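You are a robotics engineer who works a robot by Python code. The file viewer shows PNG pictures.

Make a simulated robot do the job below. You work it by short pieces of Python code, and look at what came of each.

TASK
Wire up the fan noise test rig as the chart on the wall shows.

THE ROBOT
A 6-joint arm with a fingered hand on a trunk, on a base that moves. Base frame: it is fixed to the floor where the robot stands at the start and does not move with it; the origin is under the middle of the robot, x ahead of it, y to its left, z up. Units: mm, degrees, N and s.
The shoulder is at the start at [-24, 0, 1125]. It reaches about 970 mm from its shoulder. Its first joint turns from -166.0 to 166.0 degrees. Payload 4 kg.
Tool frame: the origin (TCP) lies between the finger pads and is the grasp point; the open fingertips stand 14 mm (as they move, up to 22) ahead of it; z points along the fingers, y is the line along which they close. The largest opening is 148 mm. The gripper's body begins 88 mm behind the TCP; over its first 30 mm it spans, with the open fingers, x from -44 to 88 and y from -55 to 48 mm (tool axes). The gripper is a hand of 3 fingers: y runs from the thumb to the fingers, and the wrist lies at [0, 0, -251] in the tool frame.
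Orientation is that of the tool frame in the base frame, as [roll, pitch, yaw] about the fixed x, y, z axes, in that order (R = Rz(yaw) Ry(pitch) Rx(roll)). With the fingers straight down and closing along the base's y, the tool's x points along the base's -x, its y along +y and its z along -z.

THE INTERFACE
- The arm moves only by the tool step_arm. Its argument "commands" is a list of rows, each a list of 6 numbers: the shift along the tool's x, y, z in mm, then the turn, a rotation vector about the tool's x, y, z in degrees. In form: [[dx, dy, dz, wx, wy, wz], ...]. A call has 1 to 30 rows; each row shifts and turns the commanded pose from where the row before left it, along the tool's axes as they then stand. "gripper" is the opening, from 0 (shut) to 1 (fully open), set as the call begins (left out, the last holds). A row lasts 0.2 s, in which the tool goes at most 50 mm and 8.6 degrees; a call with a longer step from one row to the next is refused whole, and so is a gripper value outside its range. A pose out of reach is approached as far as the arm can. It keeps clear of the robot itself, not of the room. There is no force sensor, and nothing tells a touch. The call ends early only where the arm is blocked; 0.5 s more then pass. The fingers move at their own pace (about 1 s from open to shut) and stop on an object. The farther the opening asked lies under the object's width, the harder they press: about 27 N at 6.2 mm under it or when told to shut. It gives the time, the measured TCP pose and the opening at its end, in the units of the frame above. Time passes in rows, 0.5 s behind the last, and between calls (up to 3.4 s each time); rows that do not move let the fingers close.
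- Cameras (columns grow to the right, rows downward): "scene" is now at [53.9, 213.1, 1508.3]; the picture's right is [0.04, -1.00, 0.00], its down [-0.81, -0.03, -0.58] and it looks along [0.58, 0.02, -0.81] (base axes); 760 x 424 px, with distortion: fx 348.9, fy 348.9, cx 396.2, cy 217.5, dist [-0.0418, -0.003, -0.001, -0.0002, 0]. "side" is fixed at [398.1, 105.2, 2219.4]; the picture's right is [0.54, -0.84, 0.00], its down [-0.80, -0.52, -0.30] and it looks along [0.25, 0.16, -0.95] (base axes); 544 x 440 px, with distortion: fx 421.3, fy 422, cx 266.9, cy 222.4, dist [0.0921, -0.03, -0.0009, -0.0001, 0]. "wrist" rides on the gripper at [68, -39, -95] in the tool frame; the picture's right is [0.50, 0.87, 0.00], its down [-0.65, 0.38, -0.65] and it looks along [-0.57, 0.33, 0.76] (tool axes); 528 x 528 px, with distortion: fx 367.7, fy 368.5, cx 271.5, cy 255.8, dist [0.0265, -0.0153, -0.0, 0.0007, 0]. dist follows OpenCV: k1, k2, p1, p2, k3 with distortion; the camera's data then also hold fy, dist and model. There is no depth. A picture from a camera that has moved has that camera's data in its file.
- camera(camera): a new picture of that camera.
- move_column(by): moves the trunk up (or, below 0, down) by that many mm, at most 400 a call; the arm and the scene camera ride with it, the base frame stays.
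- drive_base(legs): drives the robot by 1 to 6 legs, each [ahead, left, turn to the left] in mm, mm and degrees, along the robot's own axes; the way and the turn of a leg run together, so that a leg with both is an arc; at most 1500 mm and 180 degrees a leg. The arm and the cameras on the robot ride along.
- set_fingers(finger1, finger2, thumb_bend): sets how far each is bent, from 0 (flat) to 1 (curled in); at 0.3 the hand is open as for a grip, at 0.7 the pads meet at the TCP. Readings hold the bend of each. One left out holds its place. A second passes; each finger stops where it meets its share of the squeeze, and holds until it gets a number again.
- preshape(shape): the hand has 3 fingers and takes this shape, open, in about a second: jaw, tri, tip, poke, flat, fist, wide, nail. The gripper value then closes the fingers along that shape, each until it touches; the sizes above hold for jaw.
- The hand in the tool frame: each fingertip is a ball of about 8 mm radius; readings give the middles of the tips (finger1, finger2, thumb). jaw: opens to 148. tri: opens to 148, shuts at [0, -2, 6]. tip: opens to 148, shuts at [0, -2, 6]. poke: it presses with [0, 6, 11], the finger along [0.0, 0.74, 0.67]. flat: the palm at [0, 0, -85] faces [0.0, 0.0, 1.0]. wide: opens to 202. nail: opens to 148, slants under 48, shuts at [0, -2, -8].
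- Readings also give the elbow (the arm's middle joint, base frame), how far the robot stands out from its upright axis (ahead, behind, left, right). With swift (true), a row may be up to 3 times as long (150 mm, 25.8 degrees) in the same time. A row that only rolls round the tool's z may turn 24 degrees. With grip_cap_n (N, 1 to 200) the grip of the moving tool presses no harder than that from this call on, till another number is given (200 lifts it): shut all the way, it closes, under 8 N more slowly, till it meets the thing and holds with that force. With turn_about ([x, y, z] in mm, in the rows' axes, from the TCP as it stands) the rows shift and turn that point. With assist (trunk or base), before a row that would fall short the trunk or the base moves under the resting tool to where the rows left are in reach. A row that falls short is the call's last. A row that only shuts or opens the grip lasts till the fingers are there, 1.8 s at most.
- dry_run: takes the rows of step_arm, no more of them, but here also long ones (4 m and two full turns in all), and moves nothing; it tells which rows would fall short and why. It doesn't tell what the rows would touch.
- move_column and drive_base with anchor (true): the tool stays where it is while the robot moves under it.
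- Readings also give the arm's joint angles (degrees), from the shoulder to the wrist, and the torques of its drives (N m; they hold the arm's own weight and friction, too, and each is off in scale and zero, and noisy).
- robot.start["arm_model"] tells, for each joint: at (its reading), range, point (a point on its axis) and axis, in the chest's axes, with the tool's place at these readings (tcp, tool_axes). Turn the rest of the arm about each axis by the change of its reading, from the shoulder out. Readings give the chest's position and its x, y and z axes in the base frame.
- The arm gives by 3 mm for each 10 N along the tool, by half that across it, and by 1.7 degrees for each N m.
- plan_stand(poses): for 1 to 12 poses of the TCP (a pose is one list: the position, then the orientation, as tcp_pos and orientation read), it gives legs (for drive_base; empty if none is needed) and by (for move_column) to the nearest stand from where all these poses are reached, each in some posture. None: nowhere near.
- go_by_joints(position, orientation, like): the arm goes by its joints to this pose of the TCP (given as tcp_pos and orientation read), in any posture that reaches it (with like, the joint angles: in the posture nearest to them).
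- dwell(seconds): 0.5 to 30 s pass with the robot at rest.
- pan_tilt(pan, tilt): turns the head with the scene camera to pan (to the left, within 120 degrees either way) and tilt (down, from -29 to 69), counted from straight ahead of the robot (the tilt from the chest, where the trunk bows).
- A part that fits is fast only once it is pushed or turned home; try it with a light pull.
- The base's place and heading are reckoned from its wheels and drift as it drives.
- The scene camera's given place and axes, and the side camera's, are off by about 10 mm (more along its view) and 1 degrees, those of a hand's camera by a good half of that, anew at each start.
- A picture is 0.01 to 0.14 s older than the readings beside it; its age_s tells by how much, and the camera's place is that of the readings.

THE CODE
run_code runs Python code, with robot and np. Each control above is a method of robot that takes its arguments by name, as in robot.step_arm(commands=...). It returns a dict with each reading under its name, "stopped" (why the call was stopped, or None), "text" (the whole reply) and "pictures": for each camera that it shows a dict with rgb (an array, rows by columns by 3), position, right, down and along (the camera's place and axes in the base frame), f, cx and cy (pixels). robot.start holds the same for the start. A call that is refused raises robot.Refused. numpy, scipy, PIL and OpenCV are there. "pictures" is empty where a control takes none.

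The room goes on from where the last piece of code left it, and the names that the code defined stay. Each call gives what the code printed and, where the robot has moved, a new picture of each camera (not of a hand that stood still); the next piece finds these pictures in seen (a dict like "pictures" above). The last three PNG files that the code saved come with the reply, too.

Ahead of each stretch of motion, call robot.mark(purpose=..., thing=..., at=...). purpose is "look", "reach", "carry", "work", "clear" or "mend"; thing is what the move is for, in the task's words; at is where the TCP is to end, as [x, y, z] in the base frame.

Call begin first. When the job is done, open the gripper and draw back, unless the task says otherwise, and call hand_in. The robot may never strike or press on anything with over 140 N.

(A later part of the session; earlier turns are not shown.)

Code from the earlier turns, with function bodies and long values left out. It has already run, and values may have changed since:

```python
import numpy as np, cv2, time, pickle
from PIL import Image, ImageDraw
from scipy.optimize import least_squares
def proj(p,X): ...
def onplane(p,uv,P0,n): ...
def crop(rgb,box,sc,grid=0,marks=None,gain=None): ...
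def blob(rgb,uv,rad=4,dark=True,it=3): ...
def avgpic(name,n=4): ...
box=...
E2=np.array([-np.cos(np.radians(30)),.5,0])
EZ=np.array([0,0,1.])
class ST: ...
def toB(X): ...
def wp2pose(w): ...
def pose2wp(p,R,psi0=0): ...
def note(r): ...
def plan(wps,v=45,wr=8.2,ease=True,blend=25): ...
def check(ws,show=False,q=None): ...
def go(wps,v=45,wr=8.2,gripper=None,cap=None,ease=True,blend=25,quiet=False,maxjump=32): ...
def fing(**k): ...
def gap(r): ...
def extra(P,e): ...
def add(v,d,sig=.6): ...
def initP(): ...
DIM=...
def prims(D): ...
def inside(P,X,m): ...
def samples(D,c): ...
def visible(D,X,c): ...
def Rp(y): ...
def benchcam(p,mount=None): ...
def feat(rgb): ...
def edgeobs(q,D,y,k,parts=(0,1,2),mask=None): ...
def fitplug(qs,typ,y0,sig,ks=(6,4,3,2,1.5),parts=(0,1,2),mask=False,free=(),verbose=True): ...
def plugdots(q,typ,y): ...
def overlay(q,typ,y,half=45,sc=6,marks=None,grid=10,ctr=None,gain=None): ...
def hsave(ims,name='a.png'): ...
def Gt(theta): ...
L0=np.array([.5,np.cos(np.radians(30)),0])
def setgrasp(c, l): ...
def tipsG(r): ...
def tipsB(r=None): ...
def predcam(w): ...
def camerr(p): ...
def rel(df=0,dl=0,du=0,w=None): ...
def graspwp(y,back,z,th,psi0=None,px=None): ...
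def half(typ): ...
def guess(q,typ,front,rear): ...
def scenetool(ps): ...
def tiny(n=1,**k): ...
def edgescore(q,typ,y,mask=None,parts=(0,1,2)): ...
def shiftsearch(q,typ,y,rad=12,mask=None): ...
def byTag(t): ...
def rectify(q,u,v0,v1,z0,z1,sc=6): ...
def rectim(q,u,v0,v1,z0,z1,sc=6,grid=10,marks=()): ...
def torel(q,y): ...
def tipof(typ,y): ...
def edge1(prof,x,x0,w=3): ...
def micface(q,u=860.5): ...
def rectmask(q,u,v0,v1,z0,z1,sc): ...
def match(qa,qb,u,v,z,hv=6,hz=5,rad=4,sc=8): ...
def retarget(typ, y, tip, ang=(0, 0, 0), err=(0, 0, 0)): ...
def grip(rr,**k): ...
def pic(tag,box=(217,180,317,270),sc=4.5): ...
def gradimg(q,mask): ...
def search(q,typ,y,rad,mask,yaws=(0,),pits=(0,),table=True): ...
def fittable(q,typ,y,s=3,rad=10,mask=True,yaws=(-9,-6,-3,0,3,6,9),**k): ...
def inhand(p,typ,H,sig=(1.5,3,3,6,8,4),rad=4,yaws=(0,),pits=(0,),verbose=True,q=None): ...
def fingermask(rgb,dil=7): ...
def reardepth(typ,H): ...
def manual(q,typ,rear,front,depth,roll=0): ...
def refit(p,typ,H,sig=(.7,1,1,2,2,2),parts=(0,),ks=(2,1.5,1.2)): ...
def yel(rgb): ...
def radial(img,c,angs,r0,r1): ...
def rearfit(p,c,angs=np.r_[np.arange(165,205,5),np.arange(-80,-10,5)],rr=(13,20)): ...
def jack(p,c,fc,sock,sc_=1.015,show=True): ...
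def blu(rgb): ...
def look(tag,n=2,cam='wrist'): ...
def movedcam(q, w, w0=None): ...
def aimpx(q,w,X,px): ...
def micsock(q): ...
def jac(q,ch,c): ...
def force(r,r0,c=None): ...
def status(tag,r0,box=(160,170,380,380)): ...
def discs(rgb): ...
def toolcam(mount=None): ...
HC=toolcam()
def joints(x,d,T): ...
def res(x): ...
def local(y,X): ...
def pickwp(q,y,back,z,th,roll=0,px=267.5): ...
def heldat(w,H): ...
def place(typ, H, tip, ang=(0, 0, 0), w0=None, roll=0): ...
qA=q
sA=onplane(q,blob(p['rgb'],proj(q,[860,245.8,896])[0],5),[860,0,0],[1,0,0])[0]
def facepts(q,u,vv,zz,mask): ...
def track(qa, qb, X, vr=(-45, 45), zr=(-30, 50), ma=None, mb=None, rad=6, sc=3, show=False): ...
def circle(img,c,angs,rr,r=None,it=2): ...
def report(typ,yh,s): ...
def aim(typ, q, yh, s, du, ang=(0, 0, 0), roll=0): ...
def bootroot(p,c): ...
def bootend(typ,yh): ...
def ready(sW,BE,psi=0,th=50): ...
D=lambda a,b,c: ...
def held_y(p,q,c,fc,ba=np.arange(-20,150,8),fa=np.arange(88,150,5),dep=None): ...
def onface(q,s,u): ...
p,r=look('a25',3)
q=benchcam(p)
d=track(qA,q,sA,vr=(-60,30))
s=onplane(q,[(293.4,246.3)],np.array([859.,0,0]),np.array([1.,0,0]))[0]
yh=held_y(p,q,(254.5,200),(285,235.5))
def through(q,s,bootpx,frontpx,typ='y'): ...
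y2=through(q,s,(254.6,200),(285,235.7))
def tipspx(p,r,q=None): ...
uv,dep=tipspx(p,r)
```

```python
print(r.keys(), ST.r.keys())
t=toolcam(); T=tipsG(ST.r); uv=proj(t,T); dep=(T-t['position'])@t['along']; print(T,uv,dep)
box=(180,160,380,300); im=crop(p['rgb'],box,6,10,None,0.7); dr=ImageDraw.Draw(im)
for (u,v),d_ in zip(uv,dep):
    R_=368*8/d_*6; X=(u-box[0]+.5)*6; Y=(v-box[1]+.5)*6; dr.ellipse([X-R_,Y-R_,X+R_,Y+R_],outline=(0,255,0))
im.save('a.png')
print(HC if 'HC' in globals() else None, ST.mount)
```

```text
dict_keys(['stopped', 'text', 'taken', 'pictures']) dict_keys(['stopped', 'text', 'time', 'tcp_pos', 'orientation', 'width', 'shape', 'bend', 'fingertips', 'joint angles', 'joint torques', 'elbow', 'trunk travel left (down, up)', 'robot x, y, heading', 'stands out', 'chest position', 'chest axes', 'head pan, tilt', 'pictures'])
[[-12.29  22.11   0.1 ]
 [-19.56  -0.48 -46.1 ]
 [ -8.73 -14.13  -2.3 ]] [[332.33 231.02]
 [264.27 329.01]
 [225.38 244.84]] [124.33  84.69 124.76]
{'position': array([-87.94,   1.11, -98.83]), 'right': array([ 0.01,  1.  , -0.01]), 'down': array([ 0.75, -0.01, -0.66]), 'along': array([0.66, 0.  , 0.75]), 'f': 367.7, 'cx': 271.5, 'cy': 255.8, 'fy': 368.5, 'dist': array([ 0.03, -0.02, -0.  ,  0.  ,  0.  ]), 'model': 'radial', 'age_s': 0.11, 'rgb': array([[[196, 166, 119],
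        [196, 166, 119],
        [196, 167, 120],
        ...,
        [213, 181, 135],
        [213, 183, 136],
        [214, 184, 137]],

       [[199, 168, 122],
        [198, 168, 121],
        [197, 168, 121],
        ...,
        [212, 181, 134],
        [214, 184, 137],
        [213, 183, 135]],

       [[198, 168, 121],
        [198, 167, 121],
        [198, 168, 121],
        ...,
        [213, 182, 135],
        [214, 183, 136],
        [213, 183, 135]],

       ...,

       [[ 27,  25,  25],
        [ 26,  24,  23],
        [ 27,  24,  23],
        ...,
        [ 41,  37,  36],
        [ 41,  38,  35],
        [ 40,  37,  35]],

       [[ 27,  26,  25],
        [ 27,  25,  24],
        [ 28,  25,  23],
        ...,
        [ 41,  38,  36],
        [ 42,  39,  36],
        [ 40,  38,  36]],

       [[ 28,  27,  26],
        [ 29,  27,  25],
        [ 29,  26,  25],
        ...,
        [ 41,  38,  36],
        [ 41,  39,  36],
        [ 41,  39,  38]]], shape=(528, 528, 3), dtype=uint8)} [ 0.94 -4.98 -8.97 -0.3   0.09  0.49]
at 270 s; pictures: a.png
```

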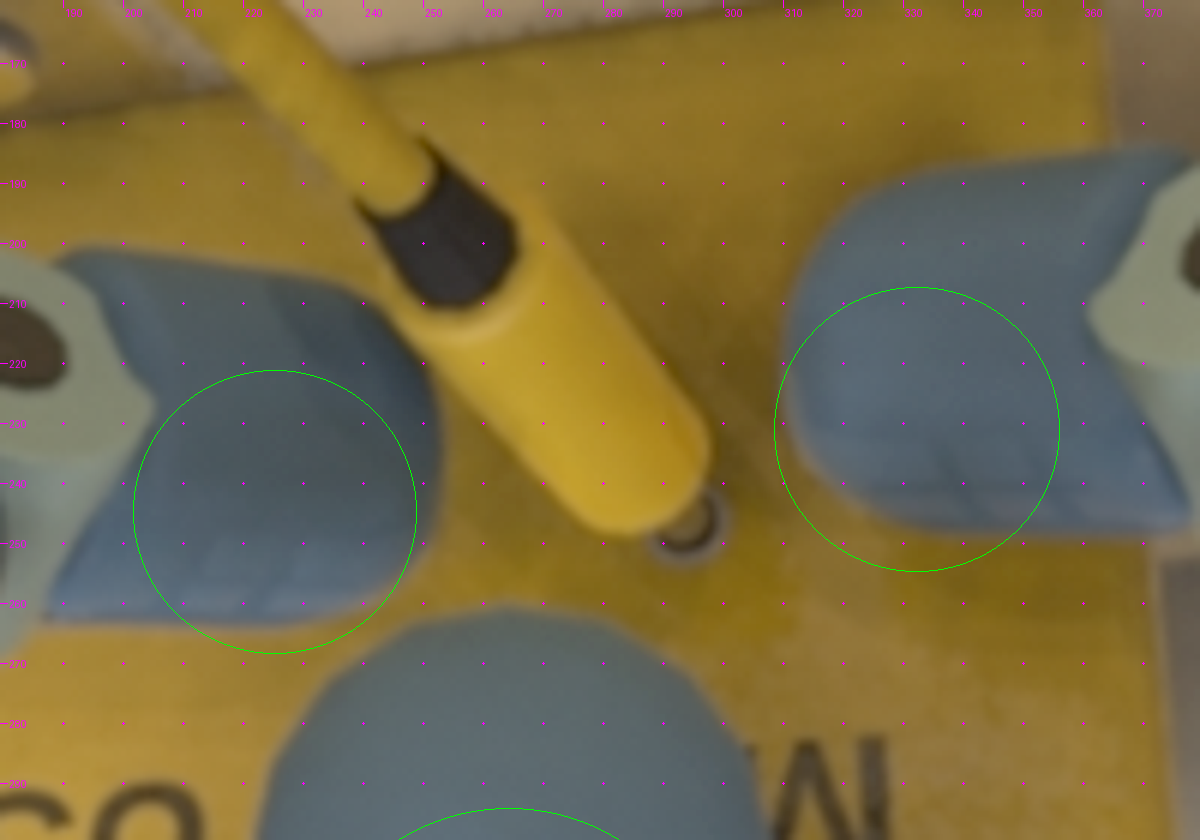

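```python
ym=(yh+y2)/2; ym[:3]=[846.2,242.7,896.0]; e=Rp(ym)[:,0]; X=ym[:3]-e*(28.8+6); print('boot pt',X)
w_old=ST.w.copy()
mid=rel(-1,-3.0,0)   # centre the gap first
P_mid=wp2pose(mid)
setgrasp([-6.5,0,3],[-1,19,9.5]); print(ST.w)
wm=pose2wp(*P_mid,ST.w[3])
w=np.r_[X+[3.5,0,2]-camerr(p),1.5,37,0]
w2=aimpx(q,w,X,(270,235)); print(w,w2)
qq=movedcam(q,w2); print('depth',(X-qq['position'])@qq['along'])
ws=plan([wm,w2],v=12,wr=6,blend=10); print(check(ws)[:2])
Tt=np.array(ST.r['fingertips'])
for w_ in ws:
    pp,RR=wp2pose(w_); print(w_,(toB(Tt@RR.T+pp)+camerr(p)+[-3.5,0,-3])[[0,2]].ravel())
```

```text
boot pt [811.58 240.86 892.97]
[835.07 239.24 897.99 -29.79  37.   -23.47]
[811.88 241.12 893.28   1.5   37.     0.  ] [811.9  240.55 892.1    1.5   37.     0.  ]
depth 126.57349858164893
(np.float64(5.342178481903147e-12), np.float64(26.96614050690355))
[833.05 236.91 897.9  -29.3   37.   -23.1 ] [832.55 259.67 895.69 824.25 224.36 899.64]
[830.31 237.19 897.18 -25.49  37.   -20.24] [828.29 259.91 895.97 822.29 223.99 898.18]
[827.33 237.74 896.36 -21.12  37.   -16.96] [823.55 260.22 896.29 820.28 223.88 896.5 ]
[824.35 238.28 895.53 -16.75  37.   -13.69] [818.82 260.33 896.6  818.34 223.89 894.81]
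[821.37 238.83 894.71 -12.38  37.   -10.41] [814.11 260.25 896.91 816.45 224.04 893.12]
[818.39 239.37 893.89  -8.01  37.    -7.13] [809.47 259.97 897.21 814.59 224.31 891.43]
[815.4  239.91 893.07  -3.64  37.    -3.85] [804.9  259.5  897.49 812.75 224.72 889.74]
[812.8  240.39 892.35   0.17  37.    -0.99] [801.01 258.94 897.72 811.15 225.19 888.27]
[811.9  240.55 892.1    1.5   37.     0.  ] [799.67 258.72 897.8  810.59 225.38 887.77]
at 270 s; pictures: none, as the robot has not moved
```

```python
robot.mark(purpose='reach',thing='yellow plug in METER MIC: its boot',at=wp2pose(w2)[0].tolist())
go([wm,w2],v=12,wr=6,blend=10)
fing(finger1=0.668,thumb_bend=0.635)
p,r=look('a26',3); q=benchcam(p); print(camerr(p))
s2=track(qA,q,sA,vr=(-60,30))
crop(p['rgb'],(190,160,350,300),7,10,None,0.7).save('a.png')
```

```text
t 272.6 9 rows; at [811.9  240.55 892.1    1.5   37.     0.  ] err [ 0.35 -0.8   0.99 -0.13  1.42  0.18] q [-13.4, 20.5, 0.0, 91.4, 51.3, 22.7, -99.1]
bend [0.61, 1.0, 0.63] tips [-13.3   20.96   8.8  -19.56  -0.48 -46.1   -5.18 -10.17  -5.2 ] gap 19.1 
[1.85 1.16 2.72]
track [1.29 1.9 ] ncc 0.93 area 900
at 274 s; pictures: scene, wrist, side, a.png
```

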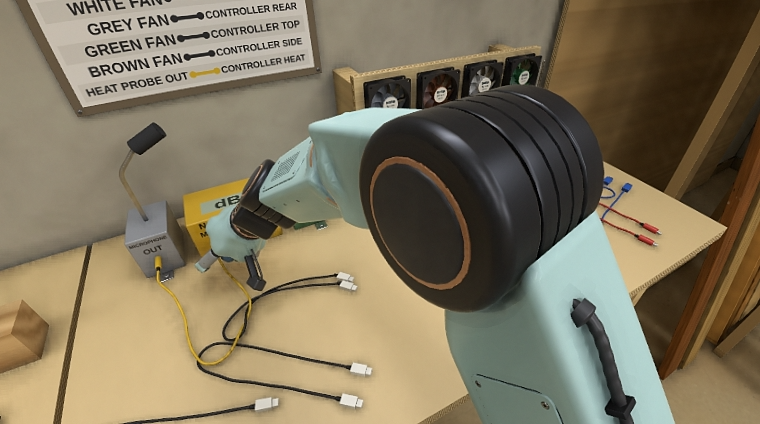

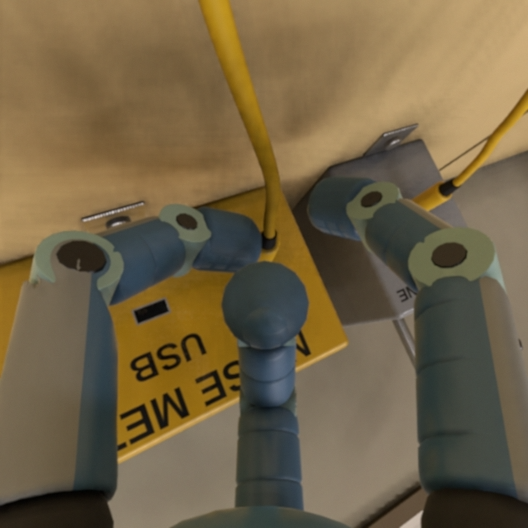

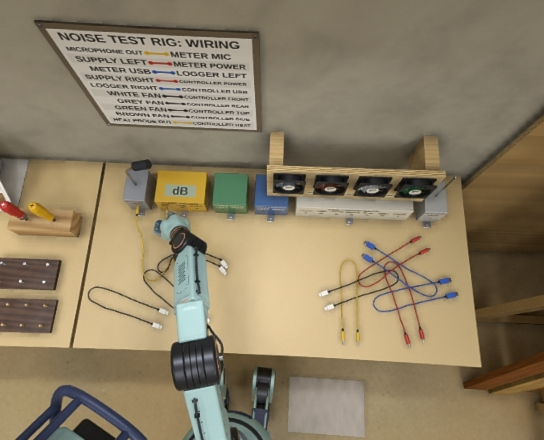

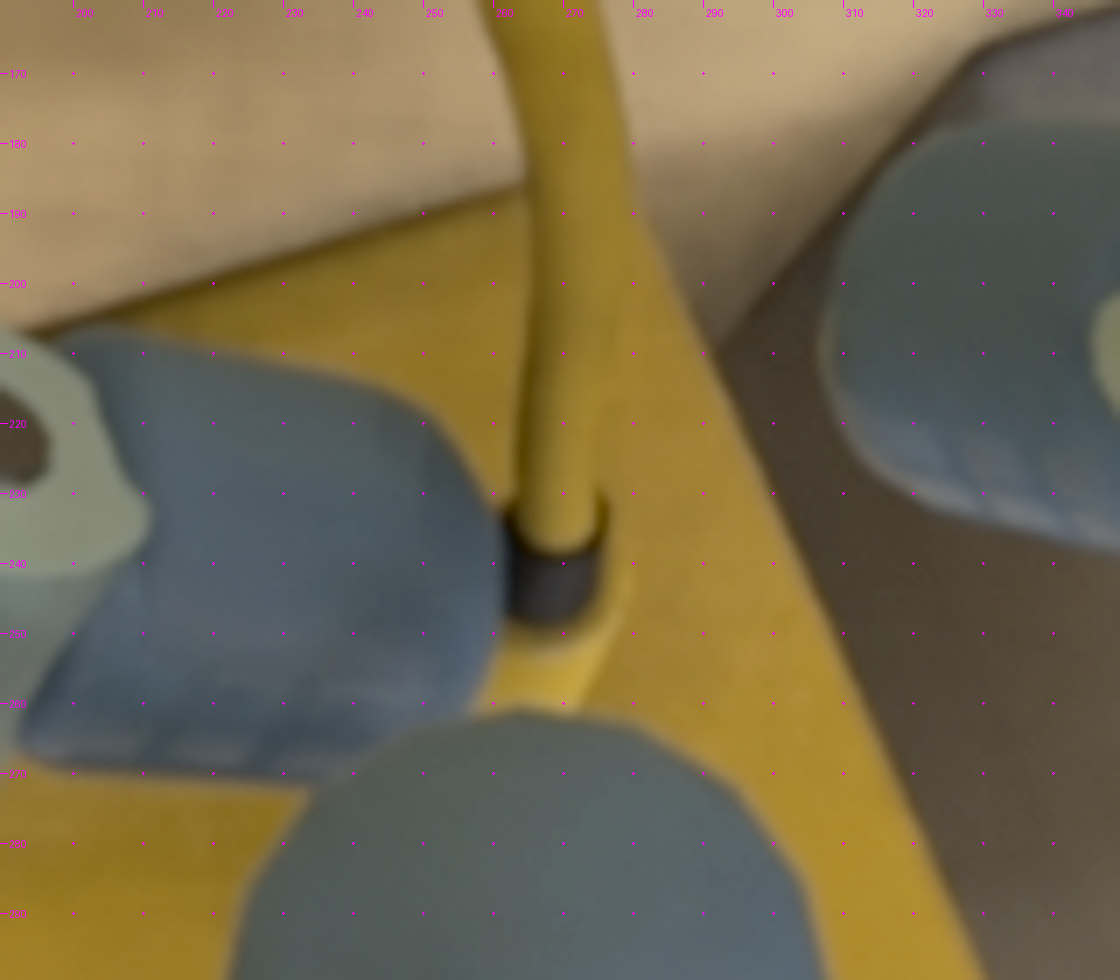

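```python
r=robot.step_arm(commands=[[0]*6]*2,grip_cap_n=30); note(r); print(r['time'],r['bend'],tipsG(r).ravel())
p,_=look('a27',3); q=benchcam(p); print(camerr(p))
crop(p['rgb'],(190,160,350,300),7,10,None,0.7).save('a.png')
```

```text
274.4 [0.66, 1.0, 0.64] [ -8.41  14.44   5.8  -19.56  -0.48 -46.1   -5.89 -10.8   -0.9 ]
[1.85 1.16 2.72]
at 275 s; pictures: scene, wrist, side, a.png
```

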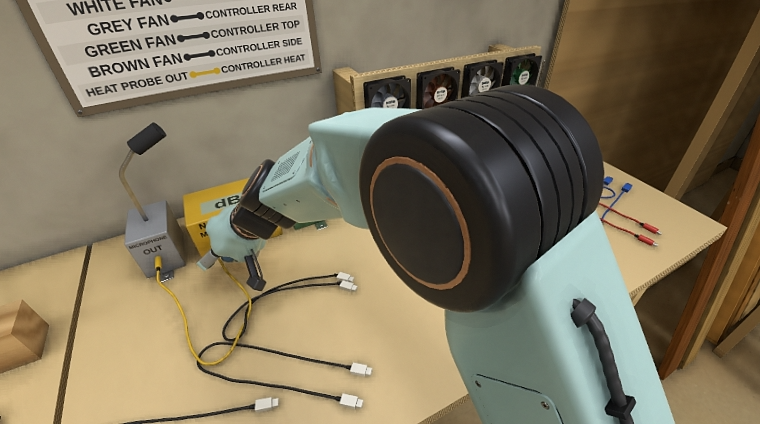

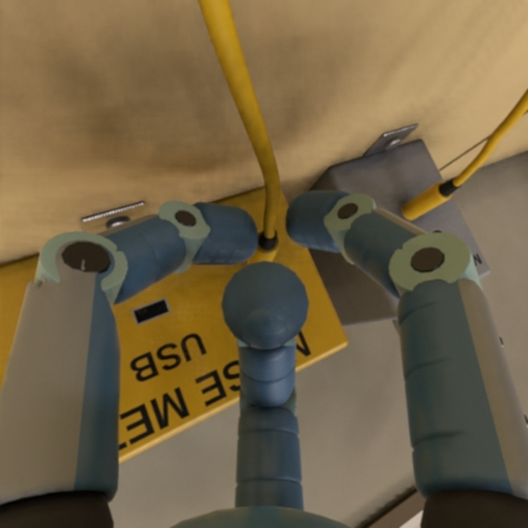

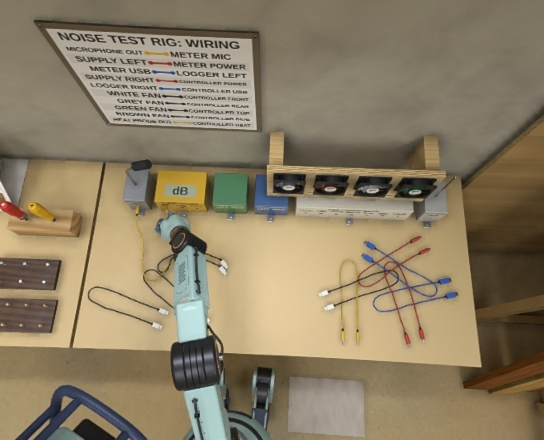

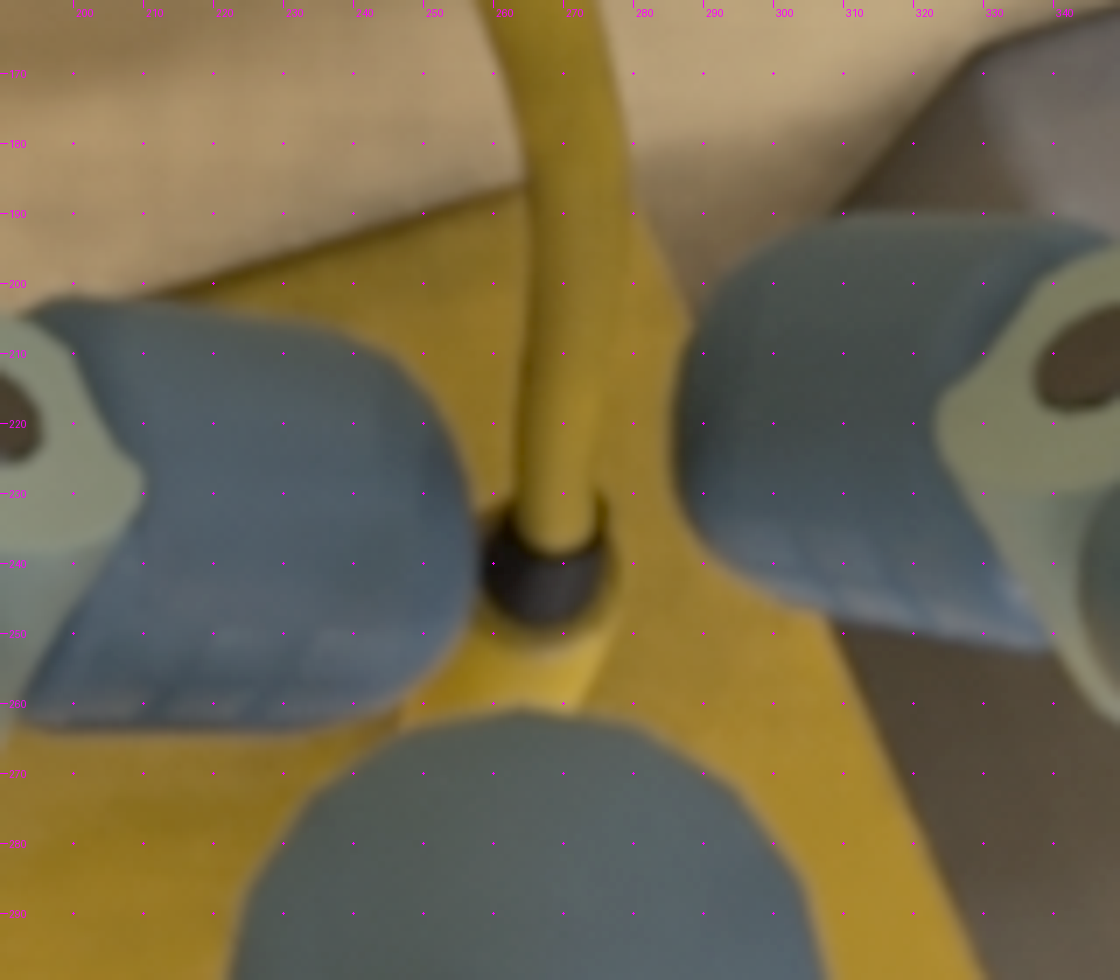

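```python
r0=ST.r
fing(finger1=0.71,thumb_bend=0.68)
p,_=look('a28',3); q=benchcam(p); print(camerr(p))
crop(p['rgb'],(190,160,350,300),7,10,None,0.7).save('a.png')
```

```text
bend [0.68, 1.0, 0.68] tips [ -3.96  10.14   7.2  -19.56  -0.48 -46.1   -3.61  -5.65  -0.6 ] gap 1.6 
[1.49 1.14 2.82]
at 276 s; pictures: scene, wrist, side, a.png
```

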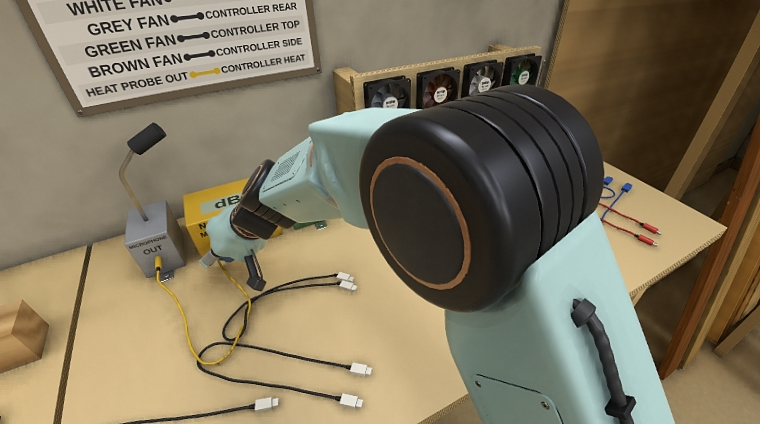

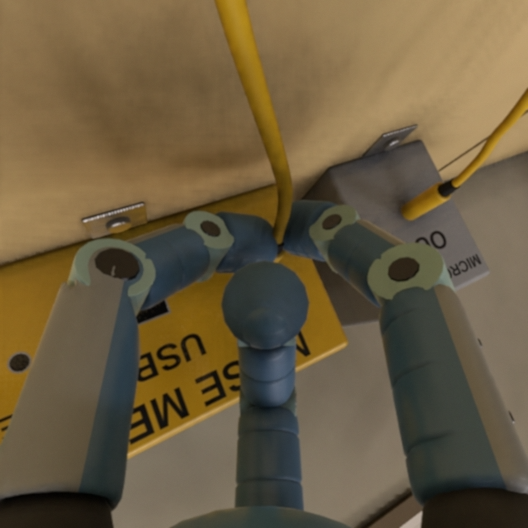

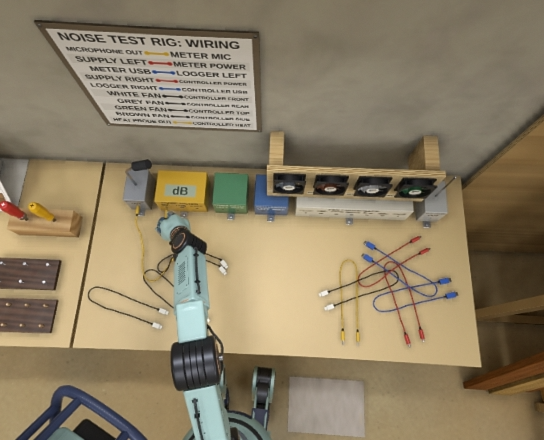

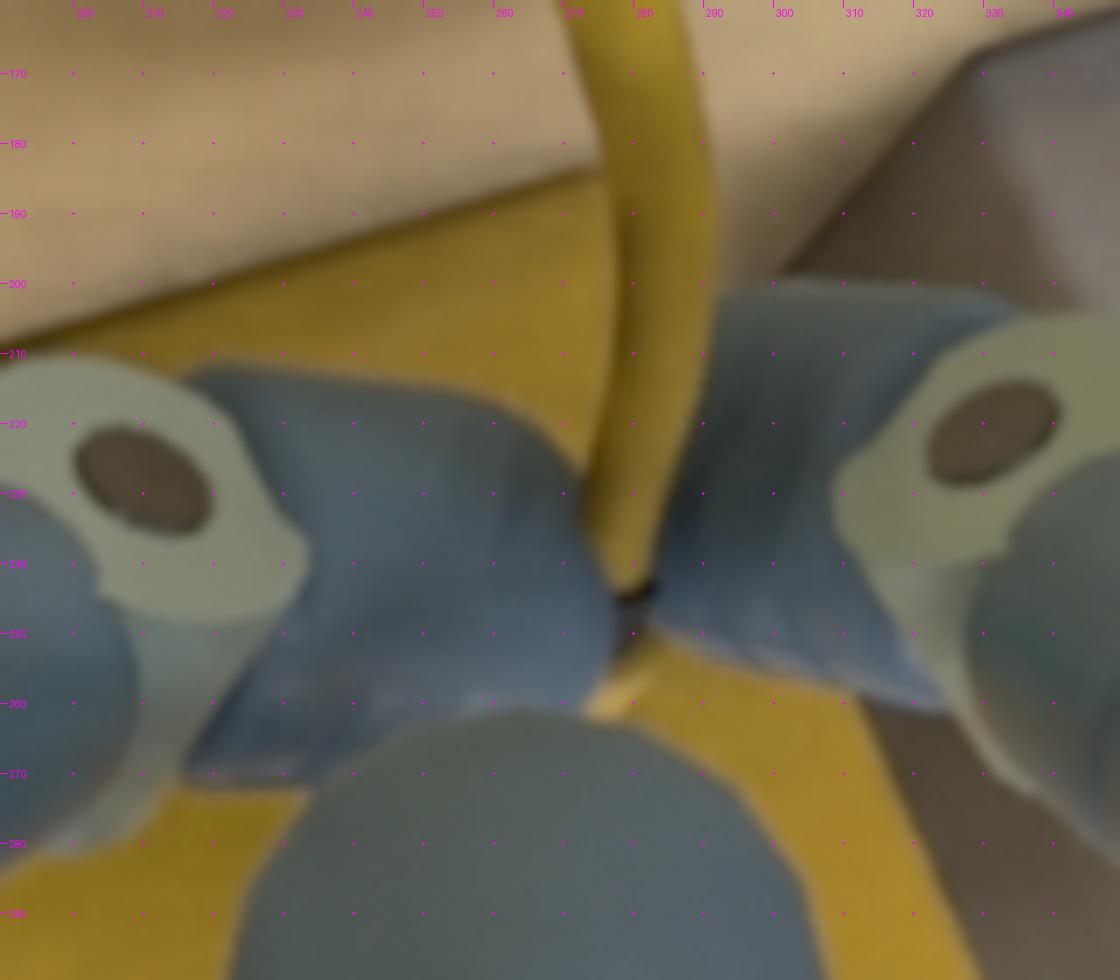

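```python
s2=track(qA,q,sA,vr=(-60,30)); print(s2, proj(q,s2), proj(q,s2-[42,0,0]), proj(q,s2-[49,0,0]))
print(onplane(q,[(275,247),(279,239)],np.array([817.5,0,0]),np.array([1.,0,0])),onplane(q,[(279,239)],np.array([810.,0,0]),np.array([1.,0,0])))
```

```text
track [1.21 1.91] ncc 0.92 area 897
[860.   246.99 897.76] [[256.   270.21]] [[280.63 246.13]] [[286.19 240.7 ]]
[[817.5  244.62 897.41]
 [817.5  247.33 895.13]] [[810.   244.35 896.49]]
at 276 s; pictures: none, as the robot has not moved
```

```python
r0=ST.r; w_s=ST.w.copy()
robot.mark(purpose='work',thing='yellow plug: push home into METER MIC',at=wp2pose(w_s+[24,1.5,0,0,0,0])[0].tolist())
go([w_s+[3,1.5,0,0,0,0],w_s+[14,1.5,0,0,0,0]],v=4,blend=0)
status('a29',r0,(190,160,350,300))
print(tipsG(ST.r).ravel(), ST.r['bend'])
```

```text
t 277.2 6 rows; at [825.9  242.05 892.1    1.5   37.     0.  ] err [-1.93  0.22  0.6  -0.03  1.1   0.04] q [-13.3, 22.4, 0.0, 88.3, 48.8, 23.8, -96.5]
tips(cam) [826.01 252.36 896.42 788.36 219.88 920.04 826.29 236.91 900.88] hand [ -4.53   9.55   5.9  -19.56  -0.48 -46.1   -1.23  -2.52  -4.2 ] cam [704.69 198.78 916.56] F [6.35 1.18 3.24]
[ -4.53   9.55   5.9  -19.56  -0.48 -46.1   -1.23  -2.52  -4.2 ] [0.69, 1.0, 0.68]
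at 277 s; pictures: scene, wrist, side, a.png
```

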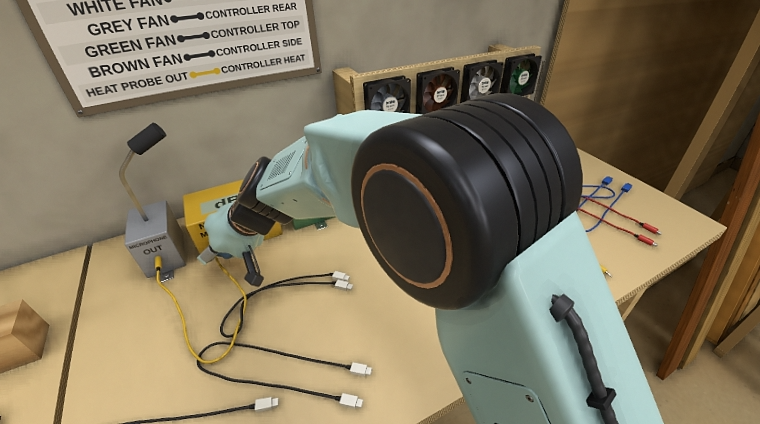

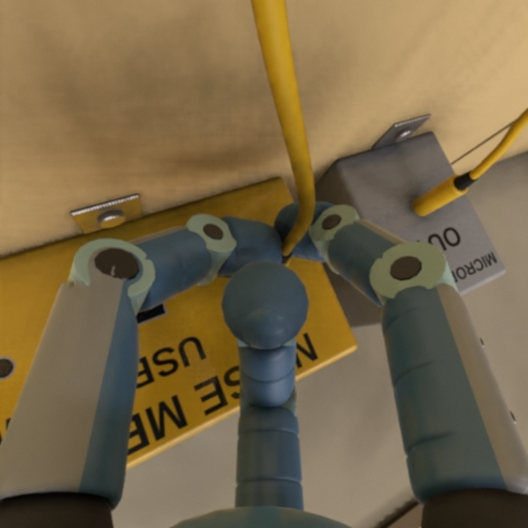

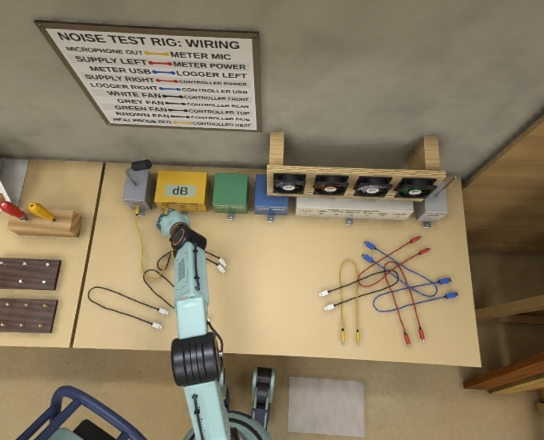

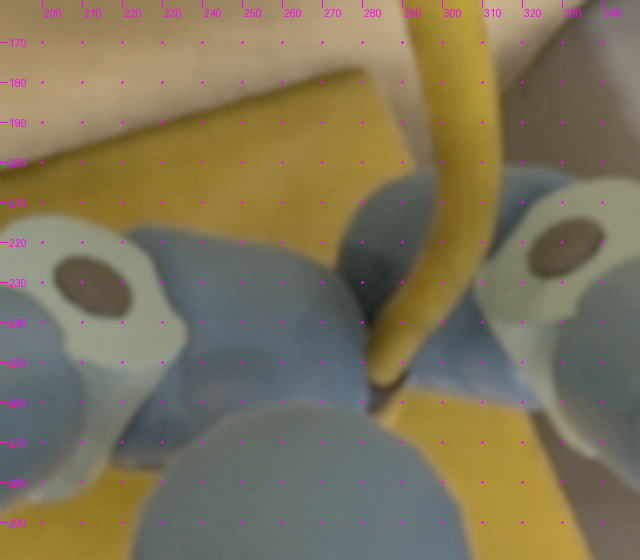

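```python
p,_=look('a29b',4); q=benchcam(p)
s2=track(qA,q,sA,vr=(-60,30)); print(s2,[proj(q,s2-[d,0,0]) for d in (29,36,42,49)])
for u in (810,815,820,825): print(u,onplane(q,[(286,252)],np.array([u,0,0.]),np.array([1.,0,0])))
a=crop(p['rgb'],(250,210,320,280),12,10,None,0.6)
ps=avgpic('scene',4); b=crop(ps['rgb'],(185,225,255,295),12,10,None,0.7)
hsave([a,b])
```

```text
track [0.45 1.81] ncc 0.92 area 1040
[860.   246.23 897.66] [array([[277.37, 251.41]]), array([[282.75, 246.26]]), array([[287.82, 241.41]]), array([[294.35, 235.17]])]
810 [[810.   240.89 901.92]]
815 [[815.   242.89 901.23]]
820 [[820.   244.89 900.53]]
825 [[825.   246.89 899.84]]
at 277 s; pictures: a.png
```

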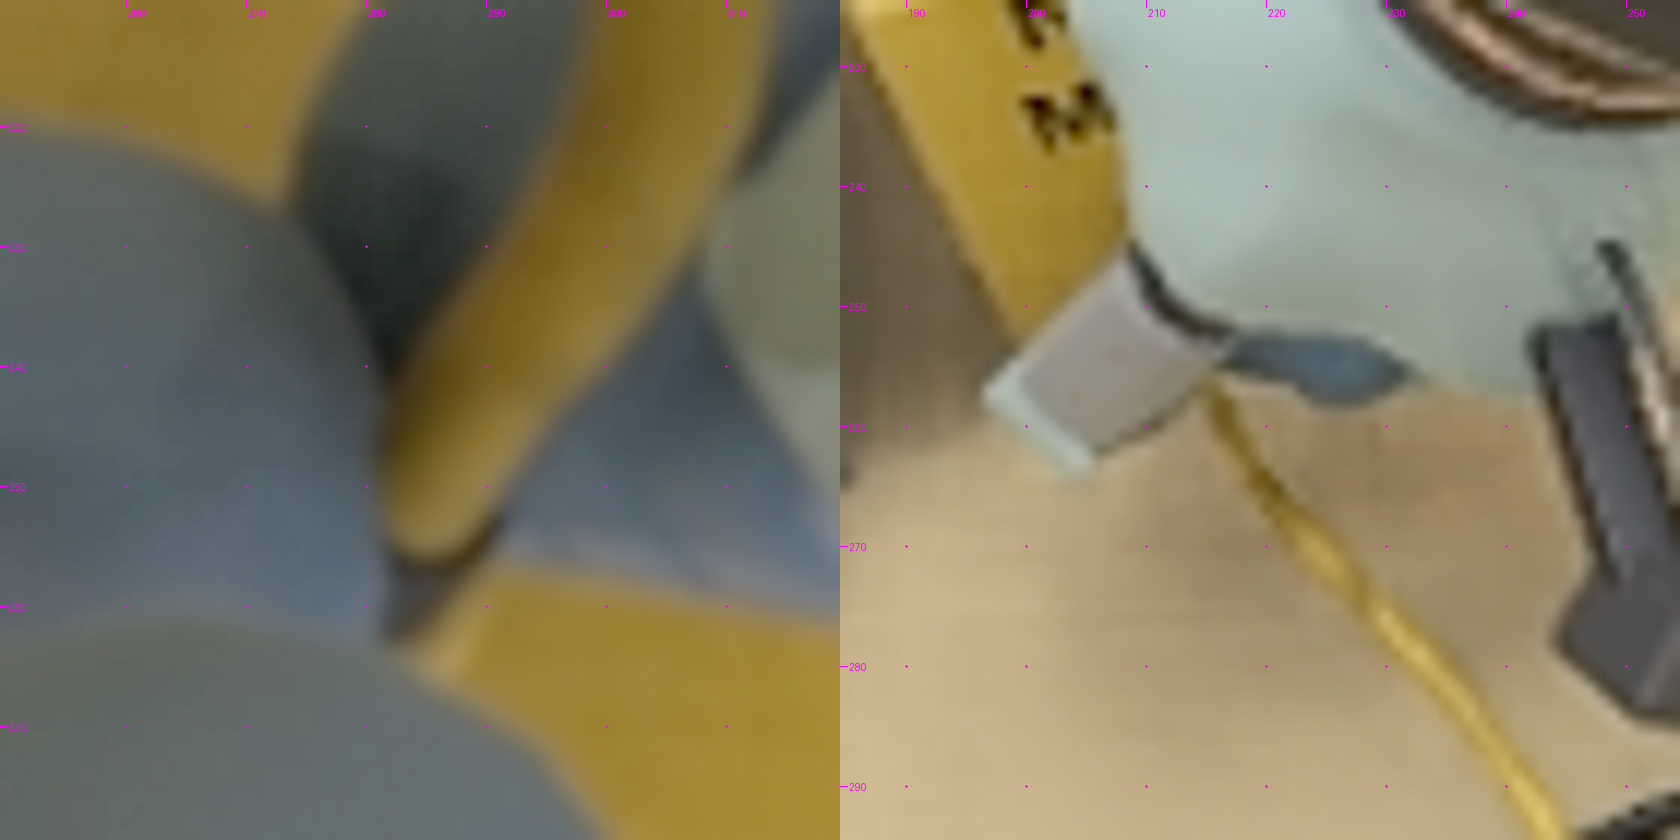

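```python
go([w_s+[20,2,0.8,0,0,0]],v=3,blend=0)
status('a30',r0,(190,160,350,300))
p,_=look('a30b',4); q=benchcam(p)
s2=track(qA,q,sA,vr=(-60,30)); print(s2,[proj(q,s2-[d,0,0]) for d in (29,36,42,49)])
crop(p['rgb'],(250,210,320,280),12,10,None,0.6).save('b.png')
```

```text
t 278.5 4 rows; at [831.9  242.55 892.9    1.5   37.     0.  ] err [-3.   -2.4   3.69  0.    1.32  0.02] q [-13.2, 22.8, 0.0, 87.2, 47.9, 24.3, -95.5]
tips(cam) [829.43 252.11 894.46 792.57 218.54 921.54 832.62 235.67 897.24] hand [ -7.28   9.4    8.4  -19.56  -0.48 -46.1   -2.63  -4.95   0.6 ] cam [708.89 197.43 918.08] F [7.05 2.15 0.48]
track [0.08 0.77] ncc 0.87 area 1049
[860.   245.85 896.62] [array([[279.79, 241.7 ]]), array([[285.44, 235.87]]), array([[290.78, 230.38]]), array([[297.67, 223.28]])]
at 279 s; pictures: scene, wrist, side, a.png, b.png
```

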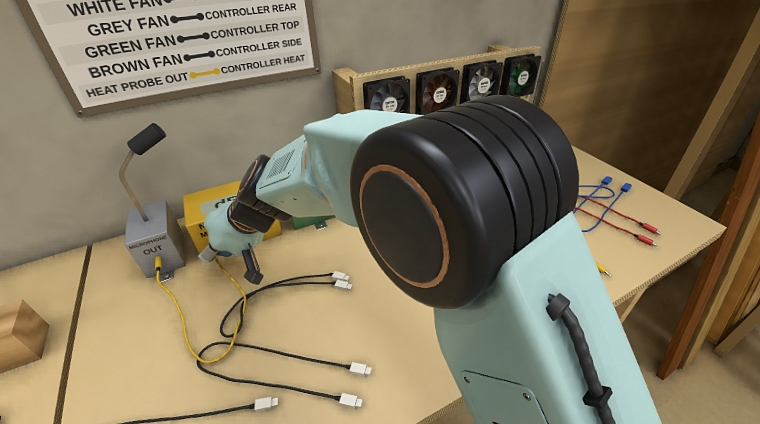

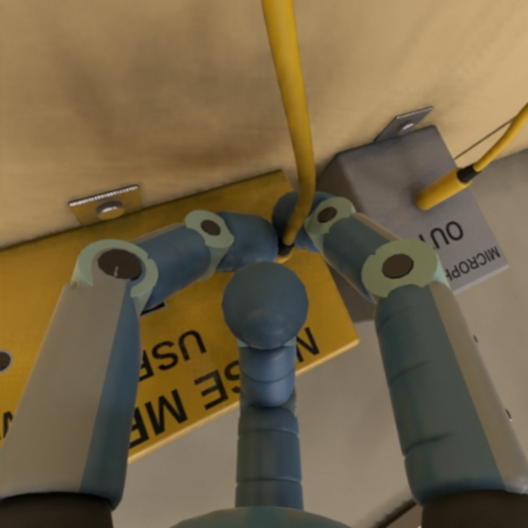

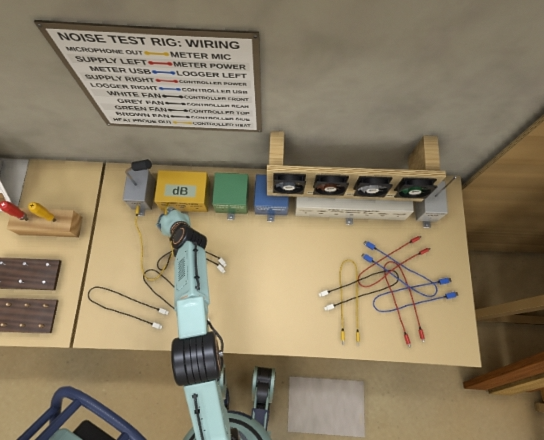

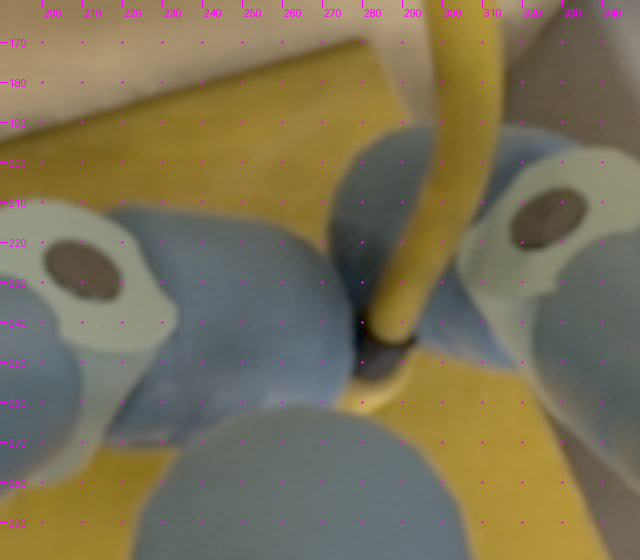

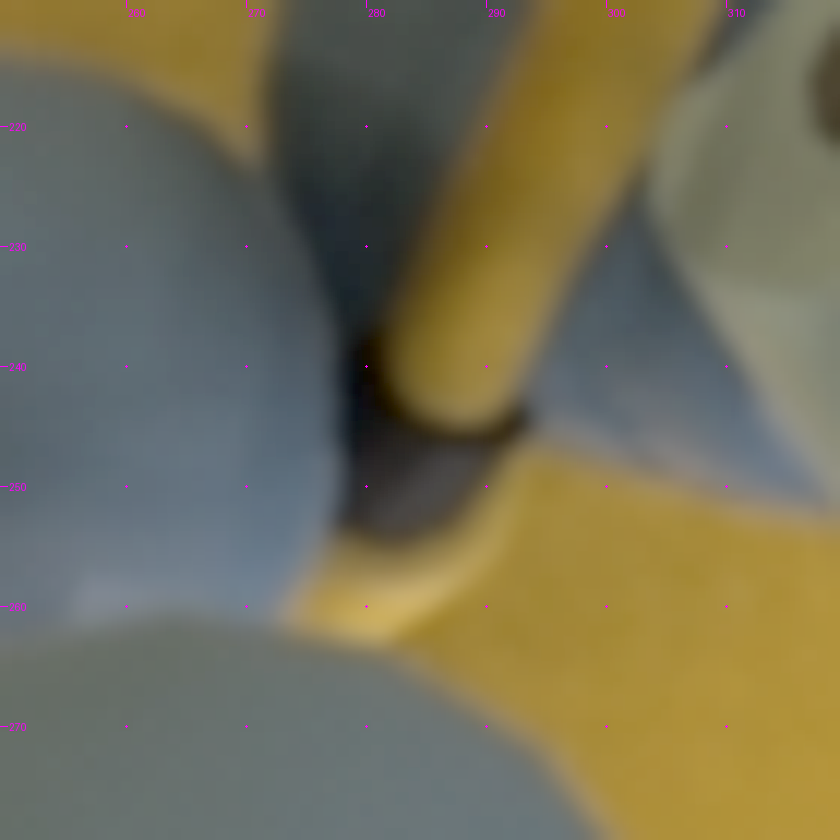

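```python
go([w_s+[25,3,1.0,0,0,0]],v=3,blend=0)
status('a31',r0,(190,160,350,300))
p,_=look('a31b',4); q=benchcam(p)
s2=track(qA,q,sA,vr=(-60,30)); print(s2,[proj(q,s2-[d,0,0]) for d in (29,36,42,49)])
crop(p['rgb'],(250,210,320,280),12,10,None,0.6).save('b.png')
```

```text
t 279.6 4 rows; at [836.9  243.55 893.1    1.5   37.     0.  ] err [-1.34 -0.39 -2.4  -0.06  1.05 -0.04] q [-13.2, 23.9, 0.0, 85.6, 46.7, 24.7, -94.4]
tips(cam) [839.7  250.47 893.68 800.29 220.57 918.34 836.91 235.42 897.87] hand [ -3.69   6.4    6.4  -19.56  -0.48 -46.1   -3.01  -4.61  -5.  ] cam [716.62 199.43 914.88] F [8.2  1.89 8.21]
track [-0.27  0.32] ncc 0.86 area 1165
[860.   245.5  896.17] [array([[282.88, 245.42]]), array([[289.14, 239.37]]), array([[295.1 , 233.62]]), array([[302.84, 226.15]])]
at 280 s; pictures: scene, wrist, side, a.png, b.png
```

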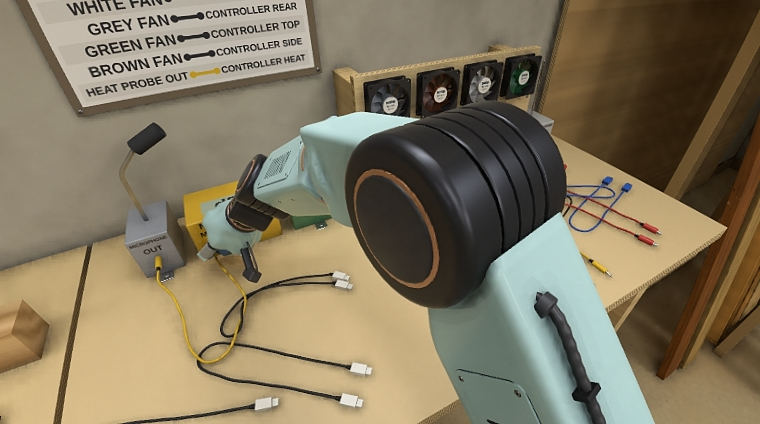

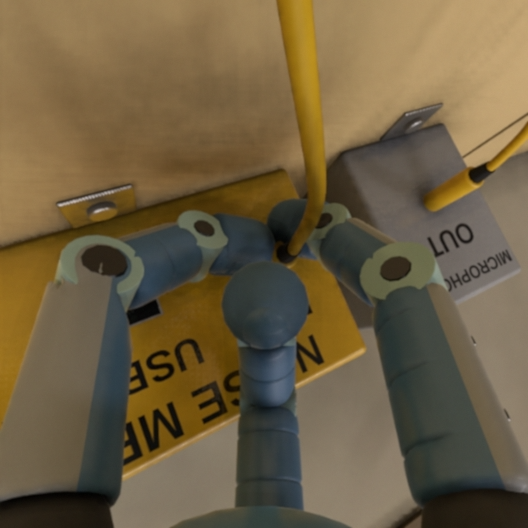

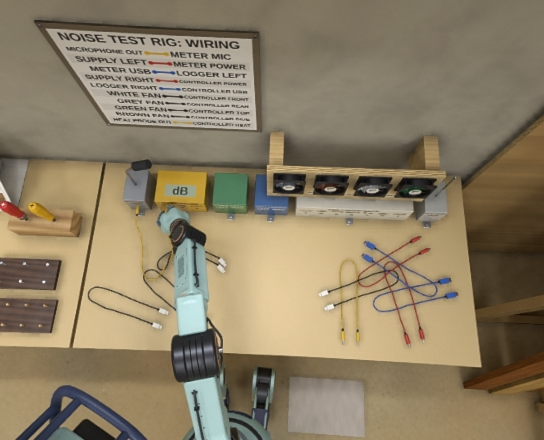

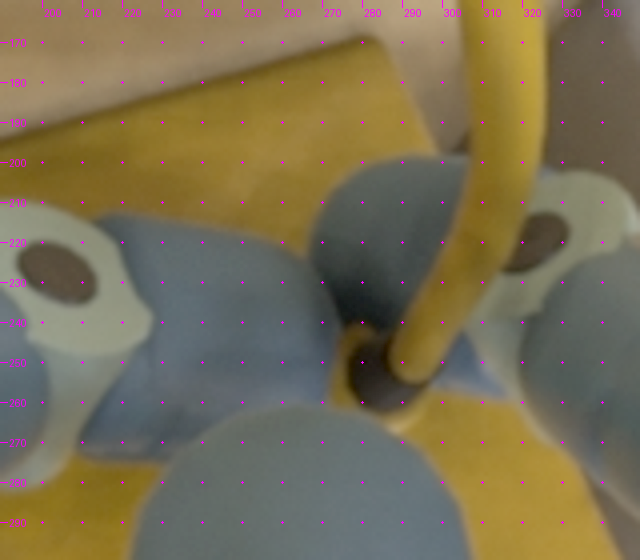

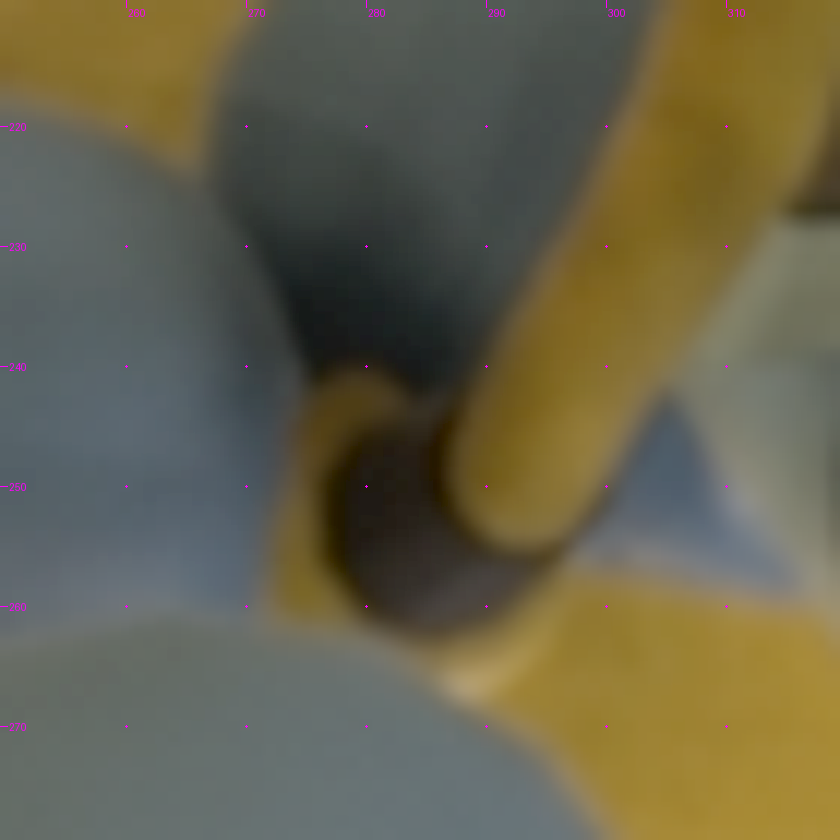

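```python
robot.mark(purpose='clear',thing='yellow plug in METER MIC',at=wp2pose(w_s+[0,0,30,0,0,0])[0].tolist())
fing(finger1=0.58,thumb_bend=0.56)
p,_=look('a32',4); q=benchcam(p)
s2=track(qA,q,sA,vr=(-60,30)); print(s2,[proj(q,s2-[d,0,0]) for d in (0,29,36,42,49)])
crop(p['rgb'],(240,210,320,290),11,10,None,0.6).save('b.png')
```

```text
bend [0.57, 1.0, 0.57] tips [-15.87  27.52   6.   -19.56  -0.48 -46.1  -13.93 -22.33  -2.  ] gap 34.5 
track [0.1  1.05] ncc 0.91 area 1084
[860.   245.87 896.9 ] [array([[261.37, 256.26]]), array([[281.22, 234.97]]), array([[287.4 , 228.35]]), array([[293.28, 222.05]]), array([[300.93, 213.84]])]
at 281 s; pictures: scene, wrist, side, b.png
```

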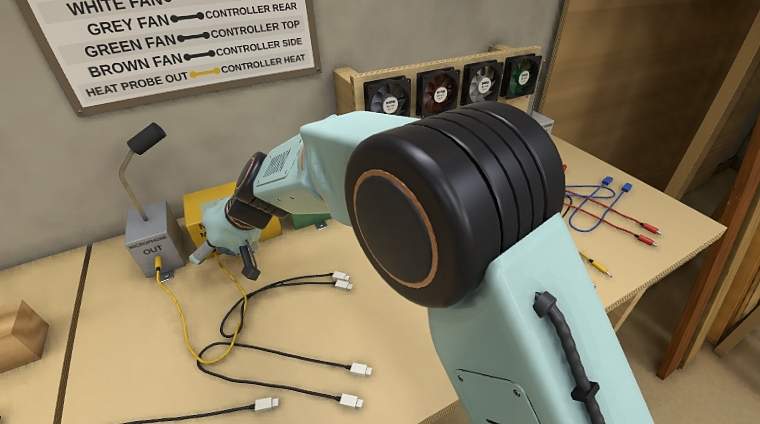

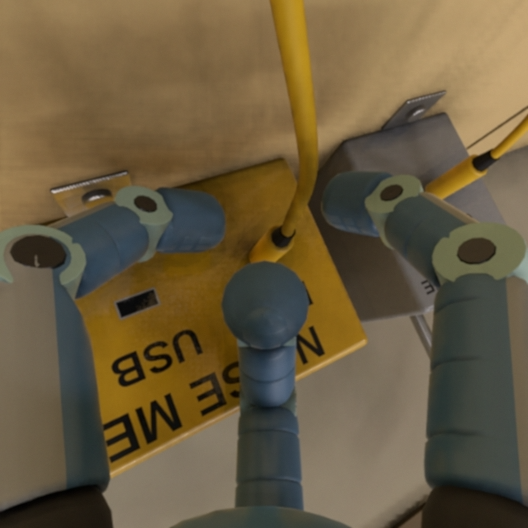

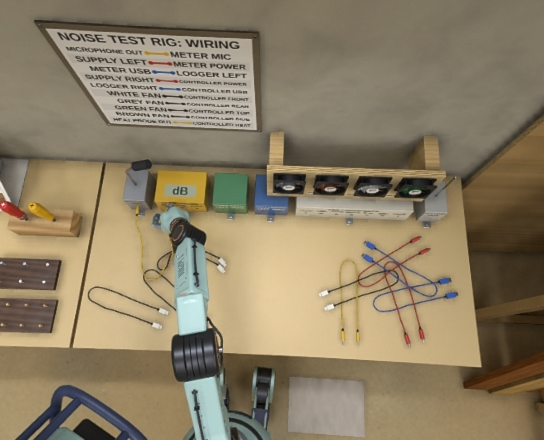

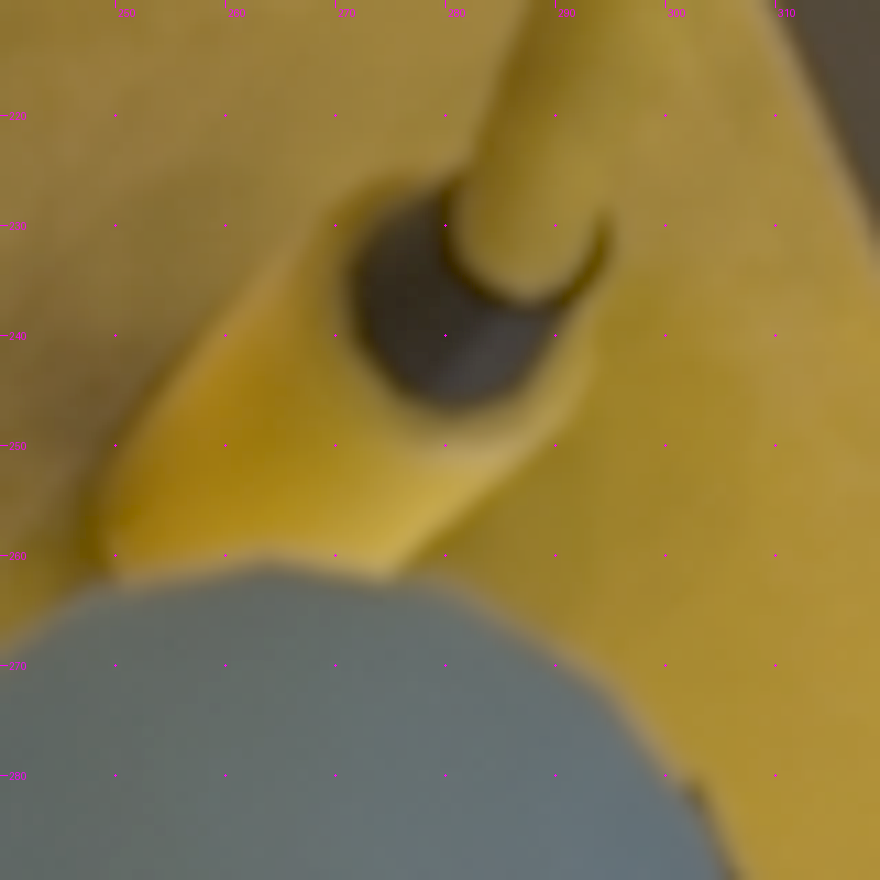

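```python
P1=wp2pose(ST.w+[-14,0,32,0,0,0])
setgrasp([-6.5,0,-7],[0,1,0]); print(ST.w)
w1=pose2wp(*P1,ST.w[3]); w2=np.array([795,205,1000,-17,22,0.])
robot.mark(purpose='clear',thing='yellow cable, MICROPHONE OUT to METER MIC',at=wp2pose(w2)[0].tolist())
go([w1,w2],v=30,wr=7)
p,_=look('a33',4); q=benchcam(p)
c=proj(q,[845,244,897])[0]; c2=proj(q,[845,338,897])[0]; print(c,c2)
bx=lambda c,h:(int(c[0]-h),int(c[1]-h),int(c[0]+h),int(c[1]+h))
hsave([crop(p['rgb'],bx(c,40),10,10,None,0.7),crop(p['rgb'],bx(np.minimum(c2,485),40),10,10,None,0.7)])
```

```text
[831.47 238.94 900.12  16.27  40.59  22.49]
t 283.0 9 rows; at [ 795.  205. 1000.  -17.   22.    0.] err [ 0.54 -1.63 -0.23 -0.04 -0.07  0.13] q [-24.6, 25.6, 0.0, 57.4, -20.2, 69.1, -16.2]
[362.2  113.57] [566.25  64.21]
at 283 s; pictures: scene, wrist, side, a.png
```

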